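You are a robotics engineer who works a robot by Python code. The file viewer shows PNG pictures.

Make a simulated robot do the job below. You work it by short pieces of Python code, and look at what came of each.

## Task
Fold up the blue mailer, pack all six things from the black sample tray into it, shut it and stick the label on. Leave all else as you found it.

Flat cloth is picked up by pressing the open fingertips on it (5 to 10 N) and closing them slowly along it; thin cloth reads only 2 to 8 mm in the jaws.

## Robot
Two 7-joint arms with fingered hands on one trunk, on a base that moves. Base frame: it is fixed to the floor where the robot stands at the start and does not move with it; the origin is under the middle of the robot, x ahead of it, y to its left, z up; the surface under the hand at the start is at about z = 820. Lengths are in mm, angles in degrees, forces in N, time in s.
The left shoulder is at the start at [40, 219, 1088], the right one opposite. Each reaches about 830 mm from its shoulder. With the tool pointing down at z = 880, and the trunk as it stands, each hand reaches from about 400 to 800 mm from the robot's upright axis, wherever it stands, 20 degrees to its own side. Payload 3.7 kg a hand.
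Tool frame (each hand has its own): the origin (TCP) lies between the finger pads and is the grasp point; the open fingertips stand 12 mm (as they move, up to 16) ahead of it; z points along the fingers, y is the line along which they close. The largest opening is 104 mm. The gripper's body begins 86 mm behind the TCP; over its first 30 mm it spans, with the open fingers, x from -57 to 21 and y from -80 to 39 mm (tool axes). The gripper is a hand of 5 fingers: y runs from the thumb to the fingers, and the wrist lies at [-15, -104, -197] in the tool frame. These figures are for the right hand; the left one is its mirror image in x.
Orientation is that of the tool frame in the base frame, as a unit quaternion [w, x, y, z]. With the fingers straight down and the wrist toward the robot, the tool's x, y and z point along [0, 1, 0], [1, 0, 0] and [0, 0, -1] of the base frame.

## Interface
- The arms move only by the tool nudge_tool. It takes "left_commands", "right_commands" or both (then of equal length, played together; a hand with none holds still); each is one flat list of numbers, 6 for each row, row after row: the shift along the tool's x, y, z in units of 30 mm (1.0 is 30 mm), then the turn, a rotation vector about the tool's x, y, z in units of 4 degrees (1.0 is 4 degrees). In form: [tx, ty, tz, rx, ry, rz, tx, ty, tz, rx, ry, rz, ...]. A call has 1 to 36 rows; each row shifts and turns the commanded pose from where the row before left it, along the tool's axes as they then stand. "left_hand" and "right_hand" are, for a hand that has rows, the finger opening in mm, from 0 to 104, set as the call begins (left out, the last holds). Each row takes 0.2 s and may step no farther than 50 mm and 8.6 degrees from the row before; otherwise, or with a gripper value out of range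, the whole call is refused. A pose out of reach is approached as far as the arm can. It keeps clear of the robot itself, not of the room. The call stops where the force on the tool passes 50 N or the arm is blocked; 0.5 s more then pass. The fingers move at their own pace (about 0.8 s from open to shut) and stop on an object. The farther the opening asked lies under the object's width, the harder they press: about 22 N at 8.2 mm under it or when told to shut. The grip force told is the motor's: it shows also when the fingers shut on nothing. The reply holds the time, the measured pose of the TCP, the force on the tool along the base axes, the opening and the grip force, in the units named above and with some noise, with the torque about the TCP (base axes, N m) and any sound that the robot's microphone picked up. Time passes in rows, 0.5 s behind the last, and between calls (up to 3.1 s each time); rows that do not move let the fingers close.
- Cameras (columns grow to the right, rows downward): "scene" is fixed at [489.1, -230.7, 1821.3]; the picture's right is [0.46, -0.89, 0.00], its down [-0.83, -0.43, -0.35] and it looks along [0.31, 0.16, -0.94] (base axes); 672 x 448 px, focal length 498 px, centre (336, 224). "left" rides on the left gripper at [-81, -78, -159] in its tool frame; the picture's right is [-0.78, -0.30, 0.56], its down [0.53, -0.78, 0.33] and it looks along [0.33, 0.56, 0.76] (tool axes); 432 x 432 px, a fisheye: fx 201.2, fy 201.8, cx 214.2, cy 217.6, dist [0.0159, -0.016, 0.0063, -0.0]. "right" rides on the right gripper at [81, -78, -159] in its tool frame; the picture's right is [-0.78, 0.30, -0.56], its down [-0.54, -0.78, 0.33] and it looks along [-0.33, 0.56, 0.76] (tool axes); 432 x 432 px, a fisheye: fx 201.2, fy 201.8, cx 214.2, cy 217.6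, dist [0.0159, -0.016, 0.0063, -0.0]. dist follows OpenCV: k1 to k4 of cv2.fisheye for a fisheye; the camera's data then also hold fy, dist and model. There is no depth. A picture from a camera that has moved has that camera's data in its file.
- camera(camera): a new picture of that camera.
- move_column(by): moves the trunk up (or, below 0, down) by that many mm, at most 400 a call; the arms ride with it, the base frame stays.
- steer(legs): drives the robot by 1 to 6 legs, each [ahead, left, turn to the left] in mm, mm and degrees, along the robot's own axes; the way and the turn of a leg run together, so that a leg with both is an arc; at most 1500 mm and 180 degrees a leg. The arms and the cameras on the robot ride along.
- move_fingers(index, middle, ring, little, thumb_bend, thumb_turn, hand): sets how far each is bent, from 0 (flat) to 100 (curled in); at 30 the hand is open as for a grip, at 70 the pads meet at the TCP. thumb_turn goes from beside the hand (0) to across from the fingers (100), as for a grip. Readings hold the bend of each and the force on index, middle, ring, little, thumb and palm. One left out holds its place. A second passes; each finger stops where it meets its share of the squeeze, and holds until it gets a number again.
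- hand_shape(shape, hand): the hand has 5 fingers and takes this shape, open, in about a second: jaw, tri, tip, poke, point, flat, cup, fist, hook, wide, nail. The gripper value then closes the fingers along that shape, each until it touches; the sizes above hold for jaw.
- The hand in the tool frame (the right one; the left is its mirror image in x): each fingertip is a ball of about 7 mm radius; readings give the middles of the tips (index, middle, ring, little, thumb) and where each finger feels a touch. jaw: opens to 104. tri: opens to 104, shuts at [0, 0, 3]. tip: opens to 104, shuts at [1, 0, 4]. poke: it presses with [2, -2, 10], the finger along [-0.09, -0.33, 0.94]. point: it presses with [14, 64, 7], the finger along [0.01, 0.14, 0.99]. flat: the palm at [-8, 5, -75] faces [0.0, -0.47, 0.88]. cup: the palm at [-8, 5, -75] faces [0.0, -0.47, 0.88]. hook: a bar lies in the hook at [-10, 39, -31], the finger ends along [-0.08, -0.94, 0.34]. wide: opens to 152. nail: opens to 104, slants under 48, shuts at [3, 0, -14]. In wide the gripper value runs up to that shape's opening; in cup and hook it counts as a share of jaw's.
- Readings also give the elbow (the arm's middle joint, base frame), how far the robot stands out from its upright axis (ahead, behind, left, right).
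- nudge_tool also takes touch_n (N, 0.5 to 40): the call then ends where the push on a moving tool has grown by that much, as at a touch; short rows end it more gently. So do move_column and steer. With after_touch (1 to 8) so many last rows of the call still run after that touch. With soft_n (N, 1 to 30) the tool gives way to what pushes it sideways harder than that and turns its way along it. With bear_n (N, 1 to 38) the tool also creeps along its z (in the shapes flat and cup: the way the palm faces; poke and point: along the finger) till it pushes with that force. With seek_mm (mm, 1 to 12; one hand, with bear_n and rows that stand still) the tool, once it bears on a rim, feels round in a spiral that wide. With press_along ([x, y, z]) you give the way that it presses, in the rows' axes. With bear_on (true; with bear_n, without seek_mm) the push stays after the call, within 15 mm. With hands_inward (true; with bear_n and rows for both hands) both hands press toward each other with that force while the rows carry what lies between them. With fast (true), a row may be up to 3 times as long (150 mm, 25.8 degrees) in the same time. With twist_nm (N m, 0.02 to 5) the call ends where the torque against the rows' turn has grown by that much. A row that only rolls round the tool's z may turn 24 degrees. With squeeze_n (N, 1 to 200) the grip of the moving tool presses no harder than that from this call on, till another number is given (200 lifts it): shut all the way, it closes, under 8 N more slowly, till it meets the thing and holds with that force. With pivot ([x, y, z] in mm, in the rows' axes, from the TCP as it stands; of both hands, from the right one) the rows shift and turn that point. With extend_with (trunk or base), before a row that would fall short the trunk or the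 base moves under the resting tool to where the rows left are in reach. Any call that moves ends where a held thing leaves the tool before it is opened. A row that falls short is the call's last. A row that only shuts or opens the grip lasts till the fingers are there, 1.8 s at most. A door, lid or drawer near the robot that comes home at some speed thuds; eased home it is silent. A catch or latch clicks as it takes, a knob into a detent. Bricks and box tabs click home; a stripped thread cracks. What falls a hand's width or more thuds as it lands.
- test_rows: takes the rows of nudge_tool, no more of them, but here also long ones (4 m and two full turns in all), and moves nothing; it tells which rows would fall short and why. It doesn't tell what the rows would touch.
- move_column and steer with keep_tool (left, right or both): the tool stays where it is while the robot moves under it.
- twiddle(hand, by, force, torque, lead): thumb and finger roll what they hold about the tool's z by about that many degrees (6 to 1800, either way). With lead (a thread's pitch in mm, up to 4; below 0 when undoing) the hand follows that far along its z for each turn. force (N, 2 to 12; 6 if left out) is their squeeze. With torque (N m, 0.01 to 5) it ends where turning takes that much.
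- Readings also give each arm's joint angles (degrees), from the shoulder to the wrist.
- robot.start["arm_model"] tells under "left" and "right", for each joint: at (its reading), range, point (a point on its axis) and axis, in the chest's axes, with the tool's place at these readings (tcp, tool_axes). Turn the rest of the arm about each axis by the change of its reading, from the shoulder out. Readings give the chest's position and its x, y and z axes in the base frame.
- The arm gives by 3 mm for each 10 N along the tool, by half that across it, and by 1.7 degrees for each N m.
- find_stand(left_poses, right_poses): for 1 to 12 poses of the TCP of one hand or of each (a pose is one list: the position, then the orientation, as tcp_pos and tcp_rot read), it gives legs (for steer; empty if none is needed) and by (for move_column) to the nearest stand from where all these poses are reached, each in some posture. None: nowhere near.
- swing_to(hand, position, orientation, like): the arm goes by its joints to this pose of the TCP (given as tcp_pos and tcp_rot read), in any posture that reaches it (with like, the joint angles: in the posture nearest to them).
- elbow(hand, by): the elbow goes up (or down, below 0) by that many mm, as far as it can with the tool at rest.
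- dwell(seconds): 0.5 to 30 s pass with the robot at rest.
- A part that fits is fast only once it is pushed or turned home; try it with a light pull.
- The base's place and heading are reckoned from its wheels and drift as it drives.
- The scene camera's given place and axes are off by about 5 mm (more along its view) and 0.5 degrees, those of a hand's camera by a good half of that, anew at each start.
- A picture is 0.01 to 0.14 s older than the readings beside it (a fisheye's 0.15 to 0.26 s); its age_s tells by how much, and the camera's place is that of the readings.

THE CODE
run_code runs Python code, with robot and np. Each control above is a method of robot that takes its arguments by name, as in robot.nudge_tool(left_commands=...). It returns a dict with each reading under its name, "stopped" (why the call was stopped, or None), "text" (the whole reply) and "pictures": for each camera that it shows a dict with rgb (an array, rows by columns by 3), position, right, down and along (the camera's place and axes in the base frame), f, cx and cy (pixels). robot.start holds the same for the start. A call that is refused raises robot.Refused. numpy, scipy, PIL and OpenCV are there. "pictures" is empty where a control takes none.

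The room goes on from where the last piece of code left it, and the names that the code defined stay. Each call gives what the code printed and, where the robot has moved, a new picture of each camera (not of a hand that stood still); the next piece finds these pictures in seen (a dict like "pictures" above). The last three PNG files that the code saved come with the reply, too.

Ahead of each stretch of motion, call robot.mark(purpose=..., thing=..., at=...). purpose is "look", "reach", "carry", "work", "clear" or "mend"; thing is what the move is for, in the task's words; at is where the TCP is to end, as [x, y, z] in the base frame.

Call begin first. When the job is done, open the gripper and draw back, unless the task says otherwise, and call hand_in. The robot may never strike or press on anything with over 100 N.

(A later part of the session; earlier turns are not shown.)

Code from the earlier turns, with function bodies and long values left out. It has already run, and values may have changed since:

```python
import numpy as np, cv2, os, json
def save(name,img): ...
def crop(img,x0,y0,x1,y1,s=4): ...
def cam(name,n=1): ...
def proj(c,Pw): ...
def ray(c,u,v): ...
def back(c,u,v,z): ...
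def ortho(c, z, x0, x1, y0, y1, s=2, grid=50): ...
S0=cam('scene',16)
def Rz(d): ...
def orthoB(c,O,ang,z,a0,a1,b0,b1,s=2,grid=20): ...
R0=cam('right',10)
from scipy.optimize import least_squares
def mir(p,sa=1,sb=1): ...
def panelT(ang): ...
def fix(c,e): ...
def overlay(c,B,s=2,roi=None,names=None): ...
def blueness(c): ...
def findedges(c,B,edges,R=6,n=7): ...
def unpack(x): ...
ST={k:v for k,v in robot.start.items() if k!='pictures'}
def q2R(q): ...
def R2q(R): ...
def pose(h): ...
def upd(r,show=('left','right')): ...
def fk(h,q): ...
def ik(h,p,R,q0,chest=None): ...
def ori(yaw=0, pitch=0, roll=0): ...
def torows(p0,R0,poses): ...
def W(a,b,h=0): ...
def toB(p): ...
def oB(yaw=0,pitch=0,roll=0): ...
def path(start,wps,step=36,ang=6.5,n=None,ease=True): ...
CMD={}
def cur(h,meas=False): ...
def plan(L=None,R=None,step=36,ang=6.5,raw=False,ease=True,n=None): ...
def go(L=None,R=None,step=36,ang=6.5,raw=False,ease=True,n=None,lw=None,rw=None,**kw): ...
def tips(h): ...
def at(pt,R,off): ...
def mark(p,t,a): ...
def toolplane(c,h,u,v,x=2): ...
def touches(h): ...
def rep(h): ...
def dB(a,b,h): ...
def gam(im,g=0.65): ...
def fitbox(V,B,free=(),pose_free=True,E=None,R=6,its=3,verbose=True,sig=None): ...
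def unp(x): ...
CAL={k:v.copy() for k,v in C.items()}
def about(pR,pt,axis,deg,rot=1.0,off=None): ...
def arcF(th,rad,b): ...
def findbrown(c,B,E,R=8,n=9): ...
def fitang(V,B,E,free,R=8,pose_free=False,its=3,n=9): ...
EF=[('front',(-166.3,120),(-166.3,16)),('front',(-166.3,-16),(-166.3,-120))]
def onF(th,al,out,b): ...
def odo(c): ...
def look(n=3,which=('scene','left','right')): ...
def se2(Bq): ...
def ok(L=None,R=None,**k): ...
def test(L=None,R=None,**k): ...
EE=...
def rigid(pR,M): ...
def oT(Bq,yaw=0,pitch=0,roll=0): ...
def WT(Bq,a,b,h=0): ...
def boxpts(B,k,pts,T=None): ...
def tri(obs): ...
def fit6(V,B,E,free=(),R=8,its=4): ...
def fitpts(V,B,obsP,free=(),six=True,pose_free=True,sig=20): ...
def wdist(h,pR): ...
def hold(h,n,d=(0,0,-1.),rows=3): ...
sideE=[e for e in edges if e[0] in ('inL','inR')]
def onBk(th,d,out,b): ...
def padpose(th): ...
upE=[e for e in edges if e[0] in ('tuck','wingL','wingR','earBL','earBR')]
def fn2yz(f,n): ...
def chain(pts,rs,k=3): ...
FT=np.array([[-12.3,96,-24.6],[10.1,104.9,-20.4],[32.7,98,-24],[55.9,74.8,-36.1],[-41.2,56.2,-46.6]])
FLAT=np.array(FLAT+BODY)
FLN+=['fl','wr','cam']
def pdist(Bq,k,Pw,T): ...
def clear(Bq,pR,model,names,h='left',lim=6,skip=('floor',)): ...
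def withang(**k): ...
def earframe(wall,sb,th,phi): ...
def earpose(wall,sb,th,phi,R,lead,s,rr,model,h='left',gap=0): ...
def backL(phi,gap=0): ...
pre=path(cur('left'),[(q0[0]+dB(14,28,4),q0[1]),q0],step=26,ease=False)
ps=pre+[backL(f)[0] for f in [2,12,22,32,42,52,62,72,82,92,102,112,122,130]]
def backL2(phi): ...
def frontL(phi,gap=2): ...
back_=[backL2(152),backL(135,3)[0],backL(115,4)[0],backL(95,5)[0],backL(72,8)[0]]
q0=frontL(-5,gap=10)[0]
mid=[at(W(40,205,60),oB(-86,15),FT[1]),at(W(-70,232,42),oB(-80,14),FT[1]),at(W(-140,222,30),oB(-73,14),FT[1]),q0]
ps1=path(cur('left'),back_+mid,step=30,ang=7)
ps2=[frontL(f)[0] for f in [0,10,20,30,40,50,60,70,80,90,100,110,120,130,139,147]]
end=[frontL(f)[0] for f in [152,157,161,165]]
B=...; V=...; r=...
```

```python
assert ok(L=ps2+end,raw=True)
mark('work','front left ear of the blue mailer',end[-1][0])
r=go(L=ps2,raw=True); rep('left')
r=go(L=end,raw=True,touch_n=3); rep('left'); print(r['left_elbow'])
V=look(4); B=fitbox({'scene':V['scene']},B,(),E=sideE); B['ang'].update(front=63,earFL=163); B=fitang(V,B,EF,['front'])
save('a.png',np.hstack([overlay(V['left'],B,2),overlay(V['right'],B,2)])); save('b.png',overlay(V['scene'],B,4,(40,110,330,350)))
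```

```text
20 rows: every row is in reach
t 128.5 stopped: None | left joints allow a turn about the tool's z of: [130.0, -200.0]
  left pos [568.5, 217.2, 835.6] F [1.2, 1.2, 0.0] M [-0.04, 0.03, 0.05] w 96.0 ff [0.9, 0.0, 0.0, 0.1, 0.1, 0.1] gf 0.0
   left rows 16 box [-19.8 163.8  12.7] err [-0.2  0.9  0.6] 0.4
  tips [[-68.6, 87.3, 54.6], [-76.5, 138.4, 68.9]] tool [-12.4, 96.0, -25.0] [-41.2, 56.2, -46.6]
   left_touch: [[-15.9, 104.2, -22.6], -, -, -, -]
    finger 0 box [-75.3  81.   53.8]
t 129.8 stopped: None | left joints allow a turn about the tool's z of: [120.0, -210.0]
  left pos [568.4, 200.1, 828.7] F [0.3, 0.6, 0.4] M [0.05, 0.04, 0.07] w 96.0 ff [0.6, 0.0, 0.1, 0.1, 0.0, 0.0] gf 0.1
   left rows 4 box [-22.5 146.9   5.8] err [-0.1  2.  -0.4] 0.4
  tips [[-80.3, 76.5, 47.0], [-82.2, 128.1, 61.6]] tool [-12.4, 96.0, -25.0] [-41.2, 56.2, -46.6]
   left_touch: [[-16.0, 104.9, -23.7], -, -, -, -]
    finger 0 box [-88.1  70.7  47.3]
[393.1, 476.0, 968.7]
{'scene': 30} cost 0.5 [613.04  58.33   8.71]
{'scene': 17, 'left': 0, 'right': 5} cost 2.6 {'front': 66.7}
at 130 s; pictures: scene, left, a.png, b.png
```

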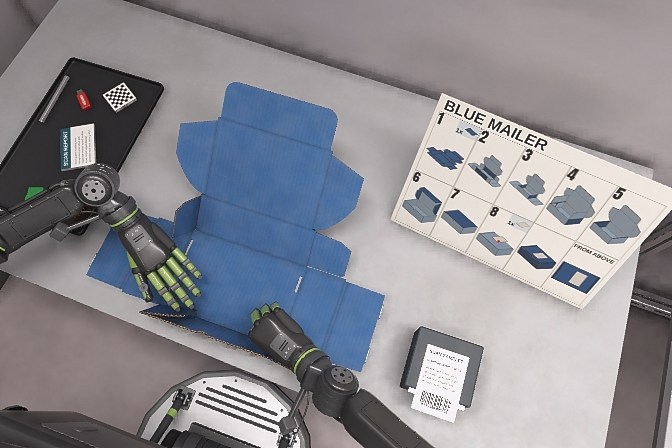

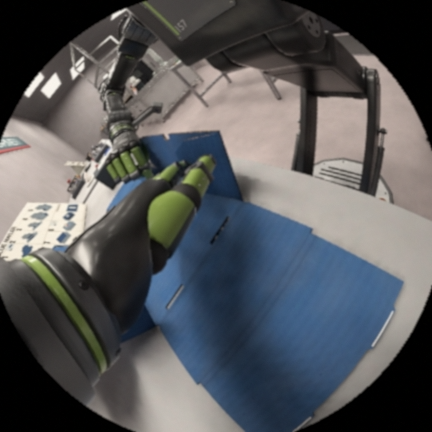

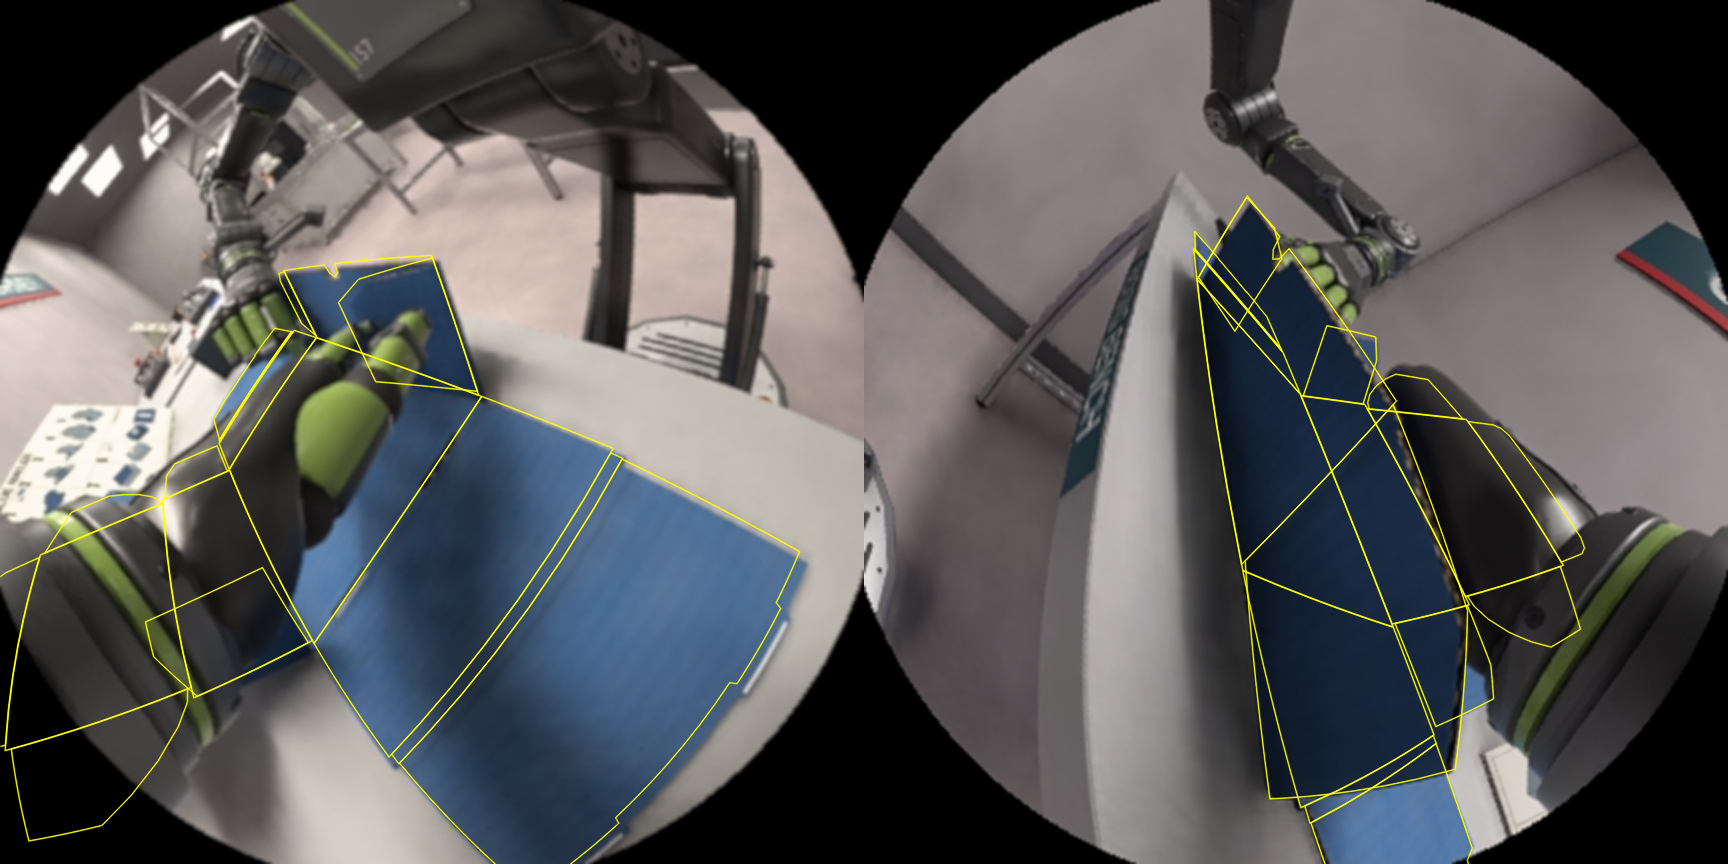

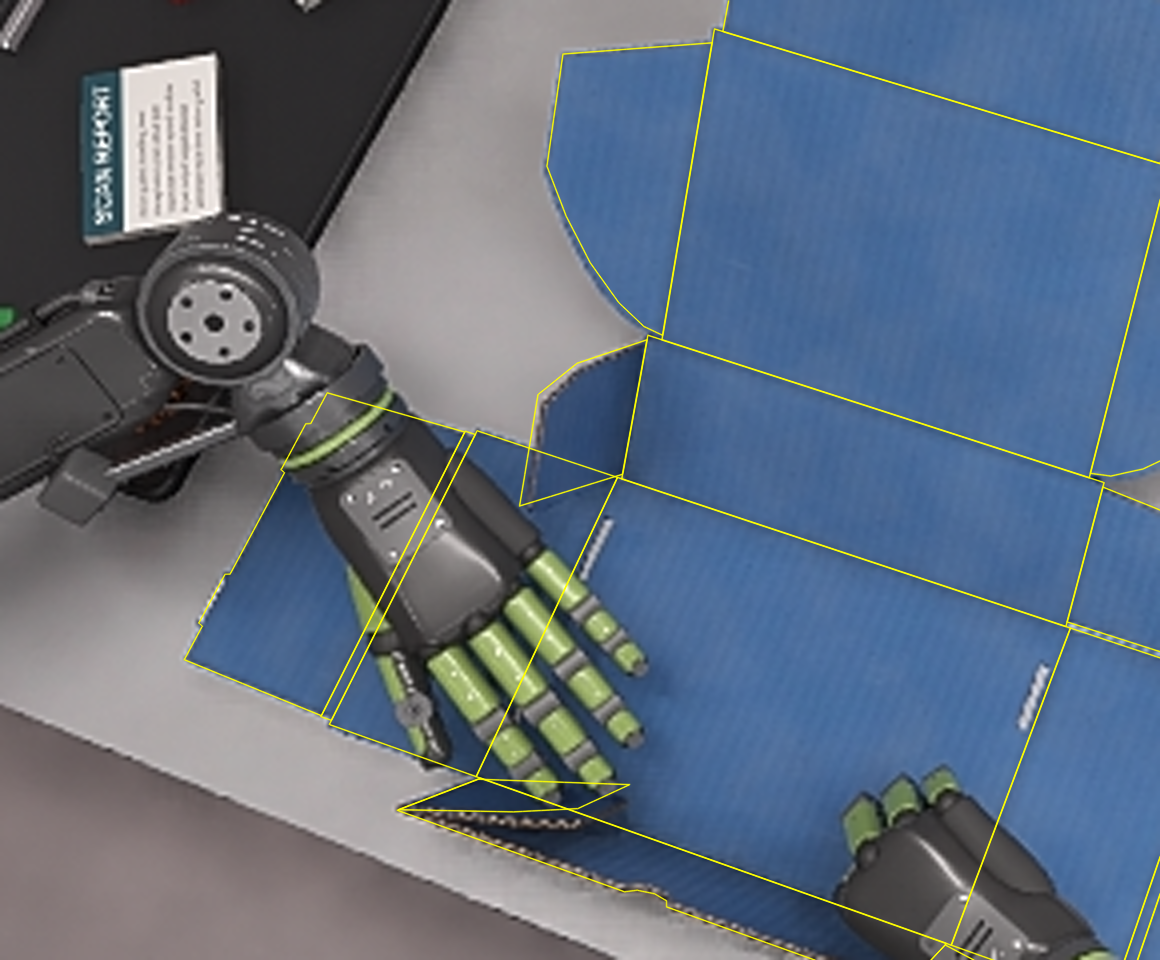

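```python
Sc=odo(fix(S0,CAL['scene'])); TZ=820.0
def px8(u,v): return (385+u/8-0.44,310+v/8-0.44)
for top,bot in (((290,128),(235,183)),((165,600),(118,612))):
    b_=back(Sc,*px8(*bot),TZ); s=least_squares(lambda h: proj(Sc,b_+[0,0,h[0]])-px8(*top),[50.]); print(np.round(b_),s.x,s.fun)
Rc=odo(fix(R0,CAL['right']))
print(tri([(Sc,*px8(290,128)),(Rc,150+358/4-.4,60+675/4-.4)]), tri([(Sc,*px8(235,183)),(Rc,150+283/4-.4,60+706/4-.4)]),tri([(Sc,*px8(118,612)),(Rc,150+252/4-.4,60+872/4-.4)]))
for z in (885,895):
    print(z,[np.round(toB(back(Sc,*px8(*q),z))).tolist() for q in ((290,128),(795,295),(685,782),(165,600),(342,268),(680,380),(552,905),(208,778))])
```

```text
[ 695. -303.  820.] [83.52] [-0.13 -0.13]
[ 592. -320.  820.] [81.15] [-0.36 -0.84]
(array([ 697.66, -305.45,  887.94]), [0.9, 0.7]) (array([ 694.64, -302.95,  822.92]), [0.2, 0.1]) (array([ 591.83, -319.45,  822.85]), [0.2, 0.2])
885 [[30.0, -372.0, 62.0], [31.0, -490.0, 62.0], [-78.0, -490.0, 62.0], [-78.0, -373.0, 62.0], [4.0, -391.0, 62.0], [5.0, -470.0, 62.0], [-111.0, -469.0, 62.0], [-110.0, -392.0, 62.0]]
895 [[28.0, -371.0, 72.0], [29.0, -487.0, 72.0], [-79.0, -488.0, 72.0], [-79.0, -372.0, 72.0], [2.0, -390.0, 72.0], [3.0, -467.0, 72.0], [-112.0, -467.0, 72.0], [-111.0, -391.0, 72.0]]
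at 130 s; pictures: none, as the robot has not moved
```

```python
Bref=dict(B)
DISP=(np.array([-115,-492,-5.]),np.array([32,-368,82.]))
def obst(pR,model,names,h):
    M=model.copy()
    if h=='right': M[:,0]*=-1
    Pw=M[:,:3]@pR[1].T+pR[0]; Q=(Pw-np.array([Bref['x'],Bref['y'],Bref['z']]))@Rz(Bref['yaw'])
    d=np.linalg.norm(np.maximum(np.maximum(DISP[0]-Q,Q-DISP[1]),0),axis=1)-M[:,3]; i=np.argmin(d); return f'disp:{names[i]}{d[i]:.0f}'
FTR=FT*[-1,1,1]
def frontR(phi,gap=2):
    th=np.interp(phi,[0,15,70,100,160],[67,71,70,68,66])
    R=oB(np.interp(phi,[0,45,90,130,165],[72,78,92,108,122]),np.interp(phi,[0,100,160],[2,0,4]))
    w=np.interp(phi,[25,60],[0,1]); w2=np.interp(phi,[110,150],[0,1]); lead=(FTR[2]*(1-w)+FTR[1]*w)*(1-w2)+FTR[0]*w2
    return earpose('F',-1,th,phi,R,lead,np.interp(phi,[0,90,150],[63,56,54]),38,FLAT,'right',gap),th
def backR(phi,gap=1):
    th=np.interp(phi,[0,15,70,100,145],[38,42,43,40,37])
    R=oB(np.interp(phi,[0,60,100,145,168],[90,86,72,52,42]),np.interp(phi,[0,40,145],[14,4,6]))
    w=np.interp(phi,[45,80],[0,1])
    return earpose('B',-1,th,phi,R,FTR[0]*(1-w)+FTR[1]*w,np.interp(phi,[0,90],[62,58]),np.interp(phi,[0,60],[50,40]),FLAT,'right',gap),th
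B['ang'].update(front=67,back=38,earFL=82,earBL=82,earFR=-6)
for phi in [-6,15,30,45,60,75,90,105,120,132,143,152,165]:
    q,th=frontR(phi); print(phi,np.round(toB(q[0]+q[1]@FTR[1])),clear(withang(front=th,earFR=phi),q,FLAT,FLN,'right'),obst(q,FLAT,FLN,'right'),wdist('right',q))
for phi in [0,15,30,45,60,75,90,105,120,132,143,152,165]:
    q,th=backR(phi); print(phi,np.round(toB(q[0]+q[1]@FTR[1])),clear(withang(back=th,earBR=phi,earFR=82),q,FLAT,FLN,'right'),obst(q,FLAT,FLN,'right'),wdist('right',q))
Rh=oB(-88,-22); qh=at(W(0,25,8),Rh,FT[1]); print(clear(B,qh,FLAT,FLN,lim=25),wdist('left',qh))
```

```text
-6 [-136. -172.   23.] earFR:r1 low:m15 disp:p52 (239, [-197.0, -378.0, 192.0])
15 [-111. -174.   33.] earFR:r2 low:m25 disp:fl42 (260, [-165.0, -381.0, 203.0])
30 [ -95. -173.   38.] earFR:r2 low:m30 disp:fl41 (276, [-142.0, -381.0, 209.0])
45 [ -76. -172.   43.] earFR:r2 low:m36 disp:fl45 (297, [-115.0, -380.0, 216.0])
60 [ -54. -163.   50.] earFR:r0 low:m42 disp:fl55 (324, [-76.0, -373.0, 223.0])
75 [ -48. -150.   52.] earFR:m2 low:m45 disp:fl65 (338, [-53.0, -360.0, 227.0])
90 [ -45. -135.   54.] earFR:m2 low:m47 disp:fl77 (350, [-33.0, -344.0, 230.0])
105 [ -46. -120.   55.] earFR:m2 low:m47 disp:fl89 (364, [-12.0, -328.0, 230.0])
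120 [ -44. -104.   53.] earFR:m2 low:m46 disp:cam92 (382, [12.0, -309.0, 225.0])
132 [-44. -88.  50.] earFR:m2 low:m43 disp:cam94 (396, [30.0, -290.0, 219.0])
143 [-47. -73.  47.] earFR:i2 low:m39 disp:cam96 (407, [43.0, -271.0, 213.0])
152 [-51. -63.  44.] earFR:i2 low:m36 disp:cam99 (414, [52.0, -257.0, 207.0])
165 [-63. -55.  40.] earFR:i2 low:m32 disp:cam101 (420, [58.0, -240.0, 201.0])
0 [ 155. -177.   15.] earBR:i-1 low:m8 disp:cam10 (571, [160.0, -422.0, 136.0])
15 [ 139. -178.   30.] earBR:i1 low:m23 disp:cam24 (544, [140.0, -415.0, 167.0])
30 [ 125. -173.   42.] earBR:i1 low:m34 disp:cam47 (518, [122.0, -401.0, 193.0])
45 [ 114. -166.   50.] earBR:i1 low:m42 disp:cam64 (497, [107.0, -387.0, 211.0])
60 [  95. -159.   57.] earBR:i1 low:m50 disp:fl67 (473, [85.0, -381.0, 217.0])
75 [  80. -148.   65.] earBR:m1 low:m57 disp:fl66 (436, [49.0, -369.0, 224.0])
90 [  76. -134.   69.] earBR:m1 low:m61 disp:fl75 (407, [25.0, -352.0, 226.0])
105 [  77. -119.   69.] earBR:m1 low:m62 disp:fl88 (381, [4.0, -331.0, 226.0])
120 [  81. -104.   67.] earBR:m1 low:m59 disp:fl102 (354, [-17.0, -307.0, 222.0])
132 [ 85. -93.  62.] earBR:m1 low:m55 disp:wr108 (336, [-31.0, -286.0, 217.0])
143 [ 90. -84.  57.] earBR:m1 low:m49 disp:wr114 (322, [-43.0, -267.0, 211.0])
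152 [ 94. -78.  51.] earBR:m1 low:m44 disp:wr120 (313, [-51.0, -252.0, 205.0])
165 [101. -71.  42.] earBR:m1 low:m35 disp:wr129 (304, [-60.0, -229.0, 196.0])
earFL:t19 low:m0 (362, [0.0, 153.0, 250.0])
at 130 s; pictures: none, as the robot has not moved
```

```python
CMD.pop('left',None)
back_=[frontL(150,4)[0],frontL(125,5)[0],frontL(100,6)[0],frontL(76,9)[0]]
mid=[at(W(-22,165,95),oB(-86,4),FT[1]),at(W(-8,120,120),oB(-87,-8),FT[1]),at(W(0,45,75),oB(-88,-19),FT[1]),at(W(0,22,18),Rh,FT[1])]
ps=path(cur('left'),back_+mid,step=32,ang=7)
print([clear(B,q,FLAT,FLN,lim=6) for q in ps[6:]])
assert ok(L=ps,raw=True)
mark('reach','hold down the blue mailer',mid[-1][0])
r=go(L=ps,raw=True)
r=go(L=[at(W(0,22,0),Rh,FT[1])],step=3,ease=False,touch_n=4); hold('left',14); print(r['left_elbow'])
CMD.pop('right',None); p,R=pose('right')
wr=[(p+dB(4,0,30),R),(W(10,-150,115),oB(85,15,-5)),(W(110,-290,85),oB(88,10,0))]
assert ok(R=wr)
mark('reach','back right ear of the blue mailer',wr[-1][0])
r=go(R=wr); print(r['right_elbow'])
r=upd(robot.hand_shape(shape='flat',hand='right'),('right',))
V=look(4); B=fitbox({'scene':V['scene']},B,(),E=sideE); B=fitang(V,B,EF,['front']); B=fitang(V,B,EE['earBL']+EE['earFL'],['earBL','earFL'])
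B=fitbox({'scene':V['scene']},B,('back',),pose_free=False,E=[e for e in upE if e[0]!='earBL'],R=8)
save('a.png',np.hstack([overlay(V['left'],B,2),overlay(V['right'],B,2)])); save('b.png',overlay(V['scene'],B,3,(40,80,420,400)))
```

```text
[' low:m71', ' low:m92', ' low:m110', ' low:m111', ' low:m98', ' low:m79', ' low:m57', ' low:m25', ' low:m10']
15 rows: every row is in reach
t 134.0 stopped: None | left joints allow a turn about the tool's z of: [170.0, -180.0]
  left pos [582.0, 181.3, 862.6] F [0.2, -0.1, -0.3] M [-0.06, 0.01, 0.0] w 0.1 ff [0.0, 0.0, 0.0, 0.0, 0.0, 0.1] gf 0.0
   left rows 15 box [-12.1 126.3  39.7] err [1.7 0.  1.3] 0.2
t 135.9 stopped: stopped in row 6 (left hand): the force on the tool changed by as much as was asked; the commanded pose now lies on the row's line, as far along as the tool got | left joints allow a turn about the tool's z of: [170.0, -180.0] / stopped in row 6 (left hand): the force on the tool changed by as much as was asked; the commanded pose now lies on the row's line, as far along as the tool got
  left pos [581.8, 182.8, 849.0] F [-1.8, 1.1, 3.1] M [-0.28, -0.11, -0.01] w 0.1 ff [0.0, 3.0, 0.0, 0.0, 0.1, 0.0] gf 0.1
   left rows 6 box [-12.  127.8  26.1] err [1.5 1.5 5.7] 0.4
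t 137.0 stopped: None | left joints allow a turn about the tool's z of: [170.0, -180.0]
  left pos [581.3, 182.8, 845.2] F [-0.6, 3.7, 8.7] M [-0.83, -0.24, -0.01] w 0.1 ff [0.0, 9.1, 0.1, 0.0, 0.0, 0.0] gf 0.1
   left_touch: [-, [10.1, 109.1, -16.6], -, -, -]
    finger 1 box [ 1.4 20.3 -0.6]
[440.9, 442.8, 989.4]
11 rows: right hand would fall short: row 3, 4, 5, 6, 7, 8, 9, 10, 11 (row 3: joint 3, 5 at its end (1 is at the shoulder); short by 7.0 mm and 1.0 degrees; another posture of the arm reaches the last pose; with extend_with the robot looks for a place from which the rows are in reach)
Traceback (most recent call last):
  File "code55", line 13, in <module>
    assert ok(R=wr)
           ~~^^^^^^
AssertionError
at 137 s; pictures: scene, left
```

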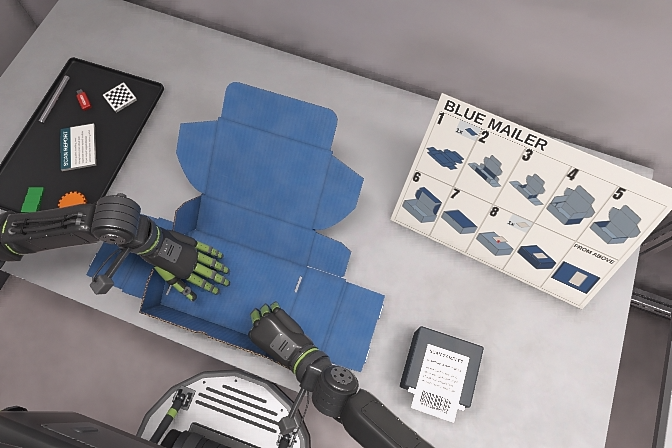

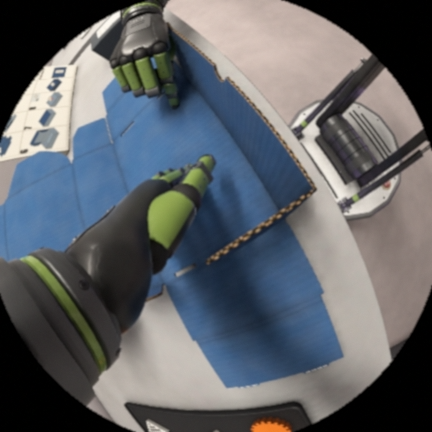

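```python
qR=np.array(ST['right_joint angles']); print(qR,ST['left_joint angles'])
cp,cR=np.array(ST['chest position']),np.array(ST['chest axes']).T
def elb(h,q):
    cp,cR=np.array(ST['chest position']),np.array(ST['chest axes']).T; return np.round(cp+cR@fk(h,q)[2][3])
for nm,q in (('up',(p+dB(4,0,40),R)),('mid',wr[1]),('end',wr[2]),('backR0',backR(0)[0]),('backR165',backR(165)[0]),('frontR0',frontR(0)[0]),('frontR165',frontR(165)[0])):
    for q0 in (qR,np.array([70,50,-70,105,60,-60,-10.])):
        s=ik('right',*q,q0); print(nm,np.round(s[0]),round(s[1],1),elb('right',s[0]))
```

```text
[  65.2   71.2  -98.4  134.4 -163.8    5.  -151.3] [65.8, 40.0, -63.9, 115.2, 82.0, -90.8, -18.0]
up [  85.   72. -111.  137. -153.    6. -153.] 0.0 [ 450. -483. 1067.]
up [ 54.  73. -76. 137.  66. -13. -16.] 0.0 [ 430. -487. 1021.]
mid [ 136.   57. -145.  134. -107.   12. -170.] 39.0 [ 467. -445. 1205.]
mid [ 59.  62. -49. 115. 112. -64. -42.] 0.0 [ 477. -457. 1014.]
end [  88.   26. -145.    4. -162. -113. -104.] 46.9 [ 598. -291. 1057.]
end [ 65.  51. -45.  70. 112. -94. -70.] 0.0 [ 522. -414. 1007.]
backR0 [  77.   22. -145.    4. -162. -102. -114.] 18.1 [ 593. -275. 1003.]
backR0 [ 58.  39. -43.  49. 106. -91. -89.] 0.0 [ 543. -361.  962.]
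backR165 [  84.   62.  -97.  128. -123.   44. -146.] 0.0 [ 494. -453. 1064.]
backR165 [ 57.  61. -66. 128.  58. -55.  25.] 0.0 [ 480. -450.  998.]
frontR0 [ -12.  132.  -37.  141. -162.  -19. -138.] 0.0 [ 387. -441. 1279.]
frontR0 [ 72. 108. -93. 141. 110. -45. -55.] 0.0 [ 267. -524. 1107.]
frontR165 [ 106.   37. -145.   91. -162.  -56. -138.] 67.2 [ 572. -349. 1139.]
frontR165 [ 59.  47. -59. 101. 110. -89. -72.] 0.0 [ 526. -395.  976.]
at 137 s; pictures: none, as the robot has not moved
```

```python
HP=np.array([[0,0,10,10],[-40,30,-50,25],[10,40,-50,20],[0,-50,-60,20],[-15,-52,-135,38],[-15,-104,-197,50],[81,-78,-159,32.]])
def jpath(h,q0,q1,n=24):
    cp,cR=np.array(ST['chest position']),np.array(ST['chest axes']).T; out=[]
    for t in np.linspace(0,1,n):
        a,b,_=fk(h,q0*(1-t)+q1*t); out.append((cp+cR@a,cR@b))
    return out
p,R=pose('right')
for up in [(10,-10,130),(20,-30,170),(30,-10,190)]:
    s0=(p+dB(*up),R); w=[(p+dB(4,0,30),R),s0]; okk=ok(R=w)
    q0=ik('right',*s0,qR)[0]; tg=(W(100,-290,150),oB(88,10,0)); q1=ik('right',*tg,np.array([65,51,-45,70,112,-94,-70.]))[0]
    jp=jpath('right',q0,q1); Q=np.array([[np.r_[toB(a+b@x[:3]),x[3]] for x in HP] for a,b in jp])
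    print(up,okk,np.round(q0),np.round(q1),'min h',(Q[...,2]-Q[...,3]).min().round(),'max b',(Q[...,1]+Q[...,3]).max().round(),'a',(Q[...,0]-Q[...,3]).min().round(),(Q[...,0]+Q[...,3]).max().round())
print(np.round([toB(a) for a,b in jp[::2]]))
```

```text
5 rows: every row is in reach
(10, -10, 130) True [ 136.   69. -145.  141. -116.    1. -170.] [ 71.  52. -44.  72. 114. -99. -64.] min h 114.0 max b -46.0 a -216.0 283.0
6 rows: right hand would fall short: row 5, 6 (row 5: joint 3, 5 at its end (1 is at the shoulder); short by 33.0 mm and 0.0 degrees; another posture of the arm reaches the last pose; with extend_with the robot looks for a place from which the rows are in reach)
(20, -30, 170) False [ 140.   70. -145.  138. -162.   -3. -121.] [ 71.  52. -44.  72. 114. -99. -64.] min h 115.0 max b -43.0 a -203.0 278.0
7 rows: right hand would fall short: row 6, 7 (row 6: joint 3, 5 at its end (1 is at the shoulder); short by 21.0 mm and 0.0 degrees; another posture of the arm reaches the last pose; with extend_with the robot looks for a place from which the rows are in reach)
(30, -10, 190) False [ 147.   63. -145.  139. -104.    2. -170.] [ 71.  52. -44.  72. 114. -99. -64.] min h 122.0 max b -32.0 a -204.0 284.0
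[[ -16.  -83.  194.]
 [   4.  -56.  255.]
 [  39.  -51.  330.]
 [  88.  -76.  403.]
 [ 144. -132.  456.]
 [ 199. -210.  472.]
 [ 243. -291.  443.]
 [ 265. -355.  377.]
 [ 260. -386.  290.]
 [ 231. -379.  208.]
 [ 183. -346.  155.]
 [ 127. -305.  142.]]
at 137 s; pictures: scene
```

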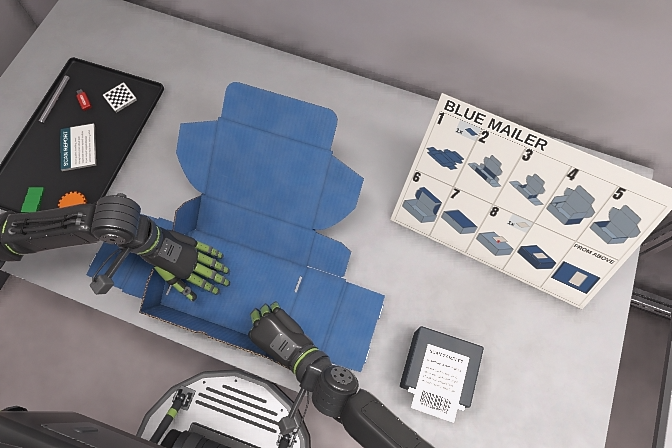

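```python
for up,tg in [((8,-8,95),(W(-10,-120,150),oB(80,22,-8))),((8,-8,110),(W(10,-140,150),oB(82,18,-5)))]:
    s0=(p+dB(*up),R); w=[(p+dB(4,0,30),R),s0]; okk=ok(R=w)
    q0=ik('right',*s0,qR)[0]; q1=ik('right',*tg,np.array([75,65,-65,125,100,-45,-35.]))[0]
    jp=jpath('right',q0,q1); Q=np.array([[np.r_[toB(a+b@x[:3]),x[3]] for x in HP] for a,b in jp])
    print(up,okk,np.round(q0),np.round(q1),elb('right',q1),'min h',(Q[...,2]-Q[...,3]).min().round(),'b',(Q[...,1]-Q[...,3]).min().round(),(Q[...,1]+Q[...,3]).max().round(),'a',(Q[...,0]-Q[...,3]).min().round(),(Q[...,0]+Q[...,3]).max().round())
    print(np.round([toB(a) for a,b in jp[::3]]).tolist())
```

```text
4 rows: every row is in reach
(8, -8, 95) True [ 121.   71. -137.  140. -148.    2. -146.] [ 73.  70. -63. 126. 113. -46. -34.] [ 457. -478. 1056.] min h 84.0 b -344.0 -26.0 a -217.0 156.0
[[-36.0, -89.0, 102.0], [-50.0, -55.0, 157.0], [-24.0, -47.0, 234.0], [35.0, -76.0, 290.0], [100.0, -128.0, 294.0], [135.0, -172.0, 245.0], [118.0, -180.0, 175.0], [50.0, -149.0, 138.0]]
5 rows: every row is in reach
(8, -8, 110) True [ 128.   70. -142.  140. -148.    1. -142.] [ 74.  66. -62. 117. 118. -56. -39.] [ 475. -467. 1054.] min h 99.0 b -359.0 -26.0 a -217.0 192.0
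[[-36.0, -89.0, 117.0], [-43.0, -54.0, 176.0], [-8.0, -49.0, 259.0], [63.0, -88.0, 319.0], [136.0, -154.0, 318.0], [173.0, -208.0, 254.0], [150.0, -215.0, 172.0], [74.0, -175.0, 131.0]]
at 137 s; pictures: scene
```

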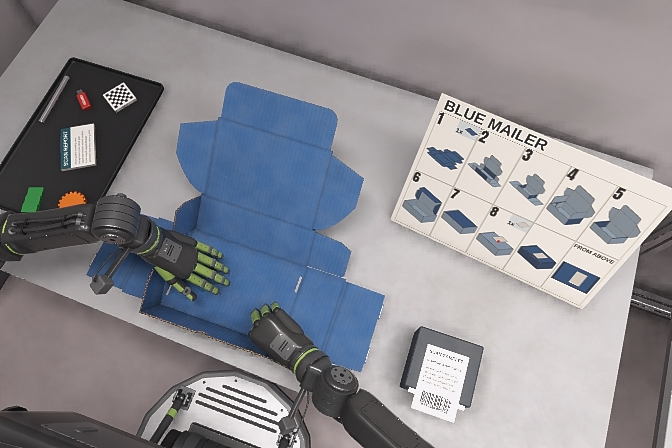

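```python
s0=(p+dB(8,-8,100),R); tg=(W(-5,-128,152),oB(81,21,-7))
mark('clear','the blue mailer',s0[0])
r=go(R=[(p+dB(4,0,30),R),s0],step=30); print(r['right_joint angles'])
mark('reach','back right ear of the blue mailer',tg[0])
r=upd(robot.swing_to(hand='right',position=[float(v) for v in tg[0]],orientation=R2q(tg[1]),like=[70,68,-60,124,113,-48,-35])); CMD.pop('right',None)
print(r['right_joint angles'],r['right_elbow'])
```

```text
t 139.1 stopped: None | right joints allow a turn about the tool's z of: [0.0, -10.0]
  right pos [595.0, -35.2, 916.1] F [0.7, -0.6, -0.5] M [0.01, 0.04, 0.04] w 0.0 ff [0.1, 0.1, 0.1, 0.0, 0.0, 0.0] gf 0.1
   right rows 5 box [-32.  -89.7  93.2] err [  4.4   0.1 -13.9] 1.2
[116.4, 71.0, -133.1, 139.4, -138.2, 3.8, -156.2]
t 145.3 stopped: None | 
  left pos [582.3, 180.7, 842.2] F [-1.7, 1.8, 13.5] M [-1.43, -0.4, -0.11] w 0.1 ff [0.0, 14.4, 0.0, 0.0, 0.1, 0.0] gf 0.1
  right pos [627.1, -69.5, 974.2] F [0.8, -0.5, 0.0] M [-0.01, 0.0, 0.0] w 0.0 ff [0.0, 0.0, 0.0, 0.0, 0.1, 0.1] gf 0.2
[72.1, 69.4, -61.4, 123.1, 116.3, -49.8, -36.8] [464.3, -477.4, 1056.9]
at 145 s; pictures: scene, right
```

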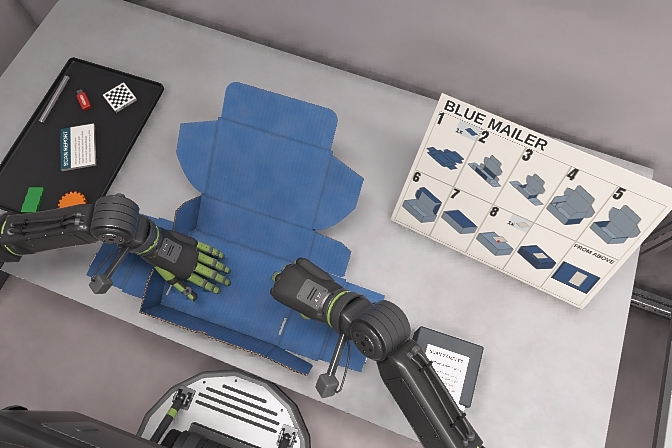

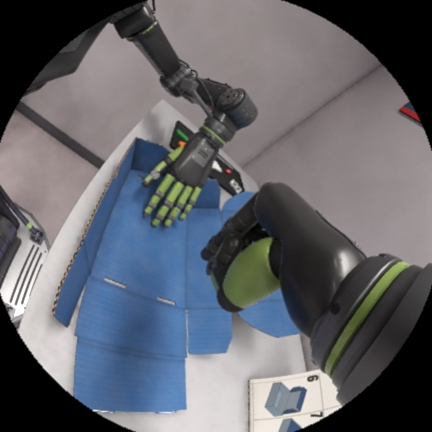

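```python
r=upd(robot.hand_shape(shape='flat',hand='right'),('right',))
V=look(4); B=fitbox({'scene':V['scene']},B,(),E=sideE); B=fitang(V,B,EF,['front']); B=fitang(V,B,EE['earBL']+EE['earFL'],['earBL','earFL'])
B=fitbox({'scene':V['scene']},B,('back',),pose_free=False,E=[e for e in upE if e[0]!='earBL'],R=8)
def backR(phi,gap=1):
    th=np.interp(phi,[0,15,70,100,145],[38,42,43,40,37])
    R=oB(np.interp(phi,[0,60,100,145,168],[90,86,72,52,42]),np.interp(phi,[0,40,145],[10,4,6]))
    w=np.interp(phi,[45,80],[0,1])
    return earpose('B',-1,th,phi,R,FTR[0]*(1-w)+FTR[1]*w,np.interp(phi,[0,90],[64,58]),np.interp(phi,[0,60],[58,40]),FLAT,'right',gap),th
q0=backR(-3,gap=5)[0]; print(np.round(toB(q0[0]+q0[1]@FTR[0])),clear(B,q0,FLAT,FLN,'right'),obst(q0,FLAT,FLN,'right'),wdist('right',q0))
wr=[at(W(95,-205,135),oB(88,10,0),FTR[0]),at(W(135,-238,65),oB(90,8),FTR[0])]
print([clear(B,q,FLAT,FLN,'right',lim=15)+obst(q,FLAT,FLN,'right') for q in path(cur('right'),wr)])
assert ok(R=wr+[q0])
r=go(R=wr); print(r['right_elbow'],r['right_joint angles'])
save('a.png',np.hstack([overlay(V['left'],B,2),overlay(V['right'],B,2)]))
```

```text
t 146.2 stopped: None | 
  right pos [626.6, -69.0, 974.6] F [-0.2, 0.4, 0.4] M [0.01, 0.03, 0.03] w 0.0 ff [0.0, 0.0, 0.2, 0.0, 0.0, 0.1] gf 0.0
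{'scene': 16} cost 1.0 [613.24  58.33   8.68]
{'scene': 18, 'left': 14, 'right': 14} cost 30.4 {'front': 67.7}
{'scene': 29, 'left': 23, 'right': 5} cost 48.2 {'earBL': 79.0, 'earFL': 82.9}
{'scene': 56} cost 3.1 [613.24  58.33   8.68  38.2 ]
[ 144. -187.   15.] earBR:i6 low:m5 disp:cam26 (575, [172.0, -414.0, 150.0])
[' low:i193disp:wr174', ' low:i183disp:fl161', ' low:i174disp:fl144', ' low:m163disp:fl132', ' low:m151disp:t116', ' low:m138disp:t105', ' low:m121disp:t98', ' low:m97disp:t87', ' low:m67disp:cam77', ' low:m55disp:cam68']
12 rows: every row is in reach
t 149.5 stopped: None | right joints allow a turn about the tool's z of: [250.0, -20.0]
  right pos [810.8, -246.1, 851.9] F [0.4, -0.3, -0.4] M [0.04, 0.02, -0.02] w 0.0 ff [0.1, 0.0, 0.1, 0.0, 0.0, 0.0] gf 0.0
   right rows 10 box [ 149.3 -330.8   29. ] err [ 2.2 -0.8  1.7] 0.4
[549.6, -387.4, 1024.4] [72.6, 46.0, -62.0, 47.2, 115.9, -93.4, -89.4]
at 149 s; pictures: scene, right, a.png
```

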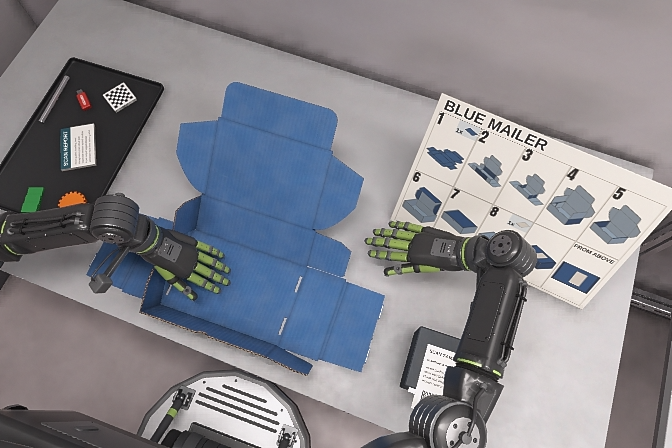

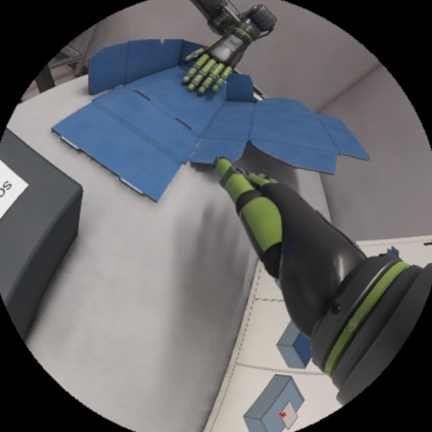

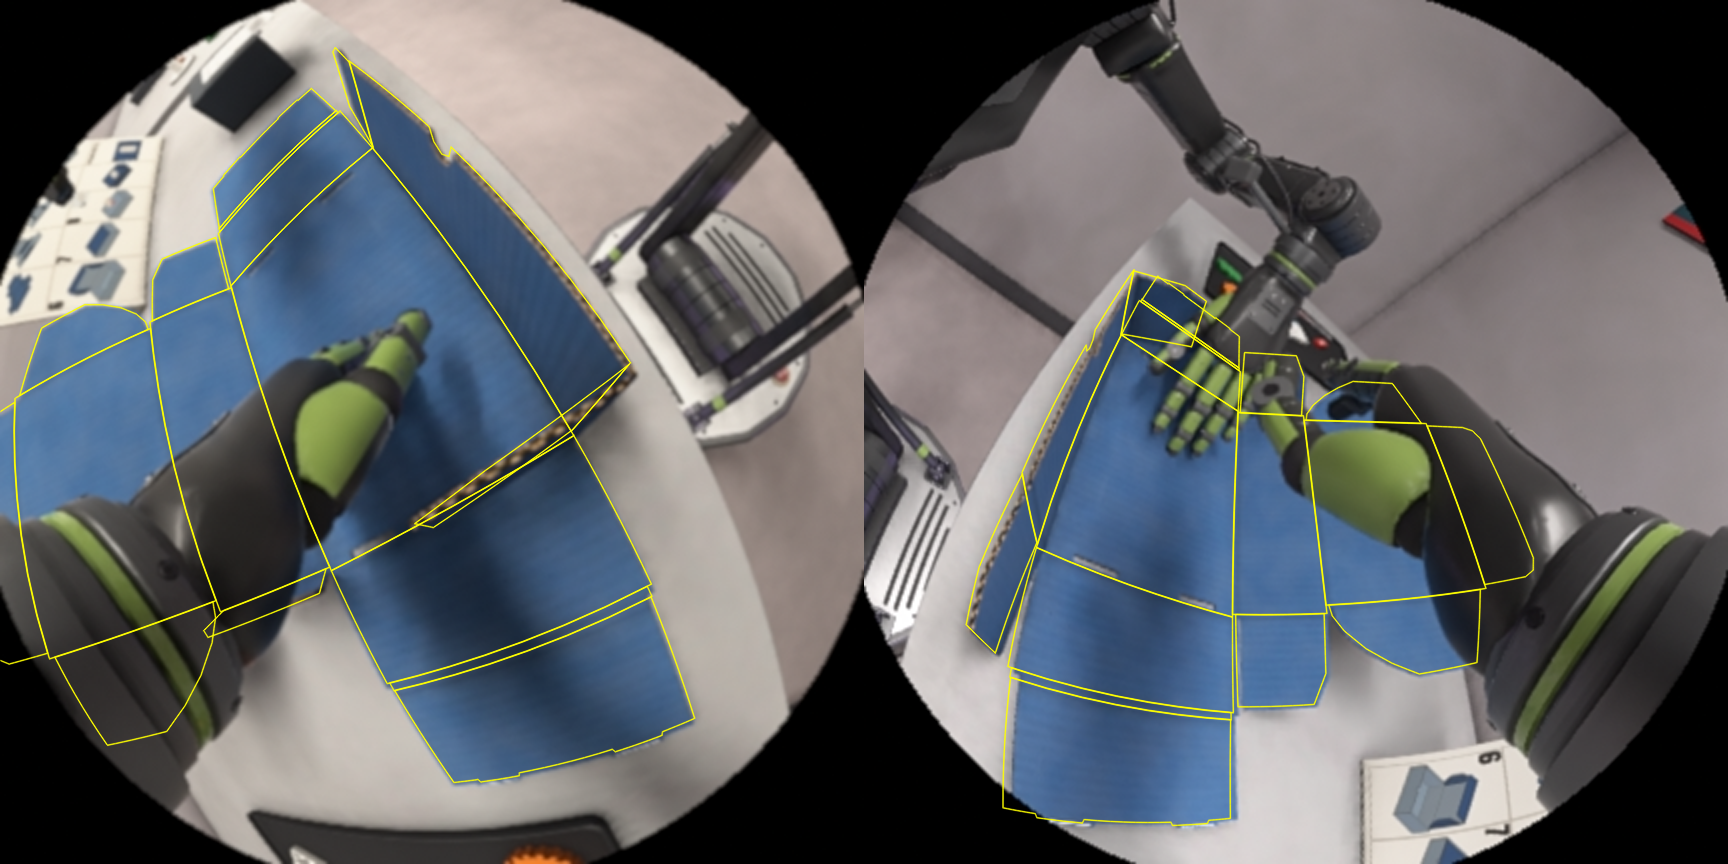

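```python
q0=backR(-2,gap=3)[0]
pre=path(cur('right'),[(q0[0]+dB(3,-38,6),q0[1]),(q0[0]+dB(2,0,0),q0[1])],step=22,ease=False)
ps=pre+[backR(f)[0] for f in [6,15,25,35,45,55,65,75,85,95,105,115,125,135,144,151]]
end=[backR(f,2)[0] for f in [156,160,164,167]]
assert ok(R=ps+end,raw=True)
mark('work','back right ear of the blue mailer',end[-1][0])
r=go(R=ps,raw=True); rep('right')
r=go(R=end,raw=True,touch_n=3); rep('right'); print(r['right_elbow'])
V=look(4); B=fitbox({'scene':V['scene']},B,(),E=sideE); B['ang'].update(back=37,earBR=165)
save('a.png',np.hstack([overlay(V['left'],B,2),overlay(V['right'],B,2)])); save('b.png',overlay(V['scene'],B,4,(120,130,410,380)))
```

```text
24 rows: every row is in reach
t 154.6 stopped: None | right joints allow a turn about the tool's z of: [130.0, -200.0]
  right pos [654.4, -85.7, 845.4] F [-0.8, -0.4, 0.2] M [0.09, -0.04, 0.0] w 95.9 ff [0.0, 0.8, 0.1, 0.0, 0.0, 0.0] gf 0.1
   right rows 20 box [  18.9 -148.6   22.5] err [-0.5  0.7  1.7] 0.3
  tips [[70.8, -70.8, 57.3], [21.3, -82.1, 75.5]] tool [11.4, 96.0, -24.7] [41.7, 57.4, -47.0]
   right_touch: [-, [-12.5, 112.6, -18.5], -, -, -]
    finger 1 box [100.1 -73.4  52.9]
t 156.0 stopped: None | right joints allow a turn about the tool's z of: [120.0, -210.0]
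  right pos [651.9, -67.2, 835.0] F [-0.3, -0.4, 0.8] M [0.03, -0.01, 0.04] w 95.9 ff [0.1, 0.6, 0.0, 0.0, 0.0, 0.1] gf 0.1
   right rows 4 box [  19.3 -129.9   12.1] err [-0.2  1.7  1.8] 0.2
  tips [[80.3, -59.1, 46.8], [29.8, -64.0, 64.9]] tool [11.4, 96.0, -24.7] [41.7, 57.4, -47.0]
   right_touch: [-, [-12.1, 108.2, -11.6], -, -, -]
    finger 1 box [106.1 -67.4  35.1]
[485.7, -449.0, 1008.9]
{'scene': 17} cost 1.0 [613.17  58.36   8.67]
at 156 s; pictures: scene, right, a.png, b.png
```

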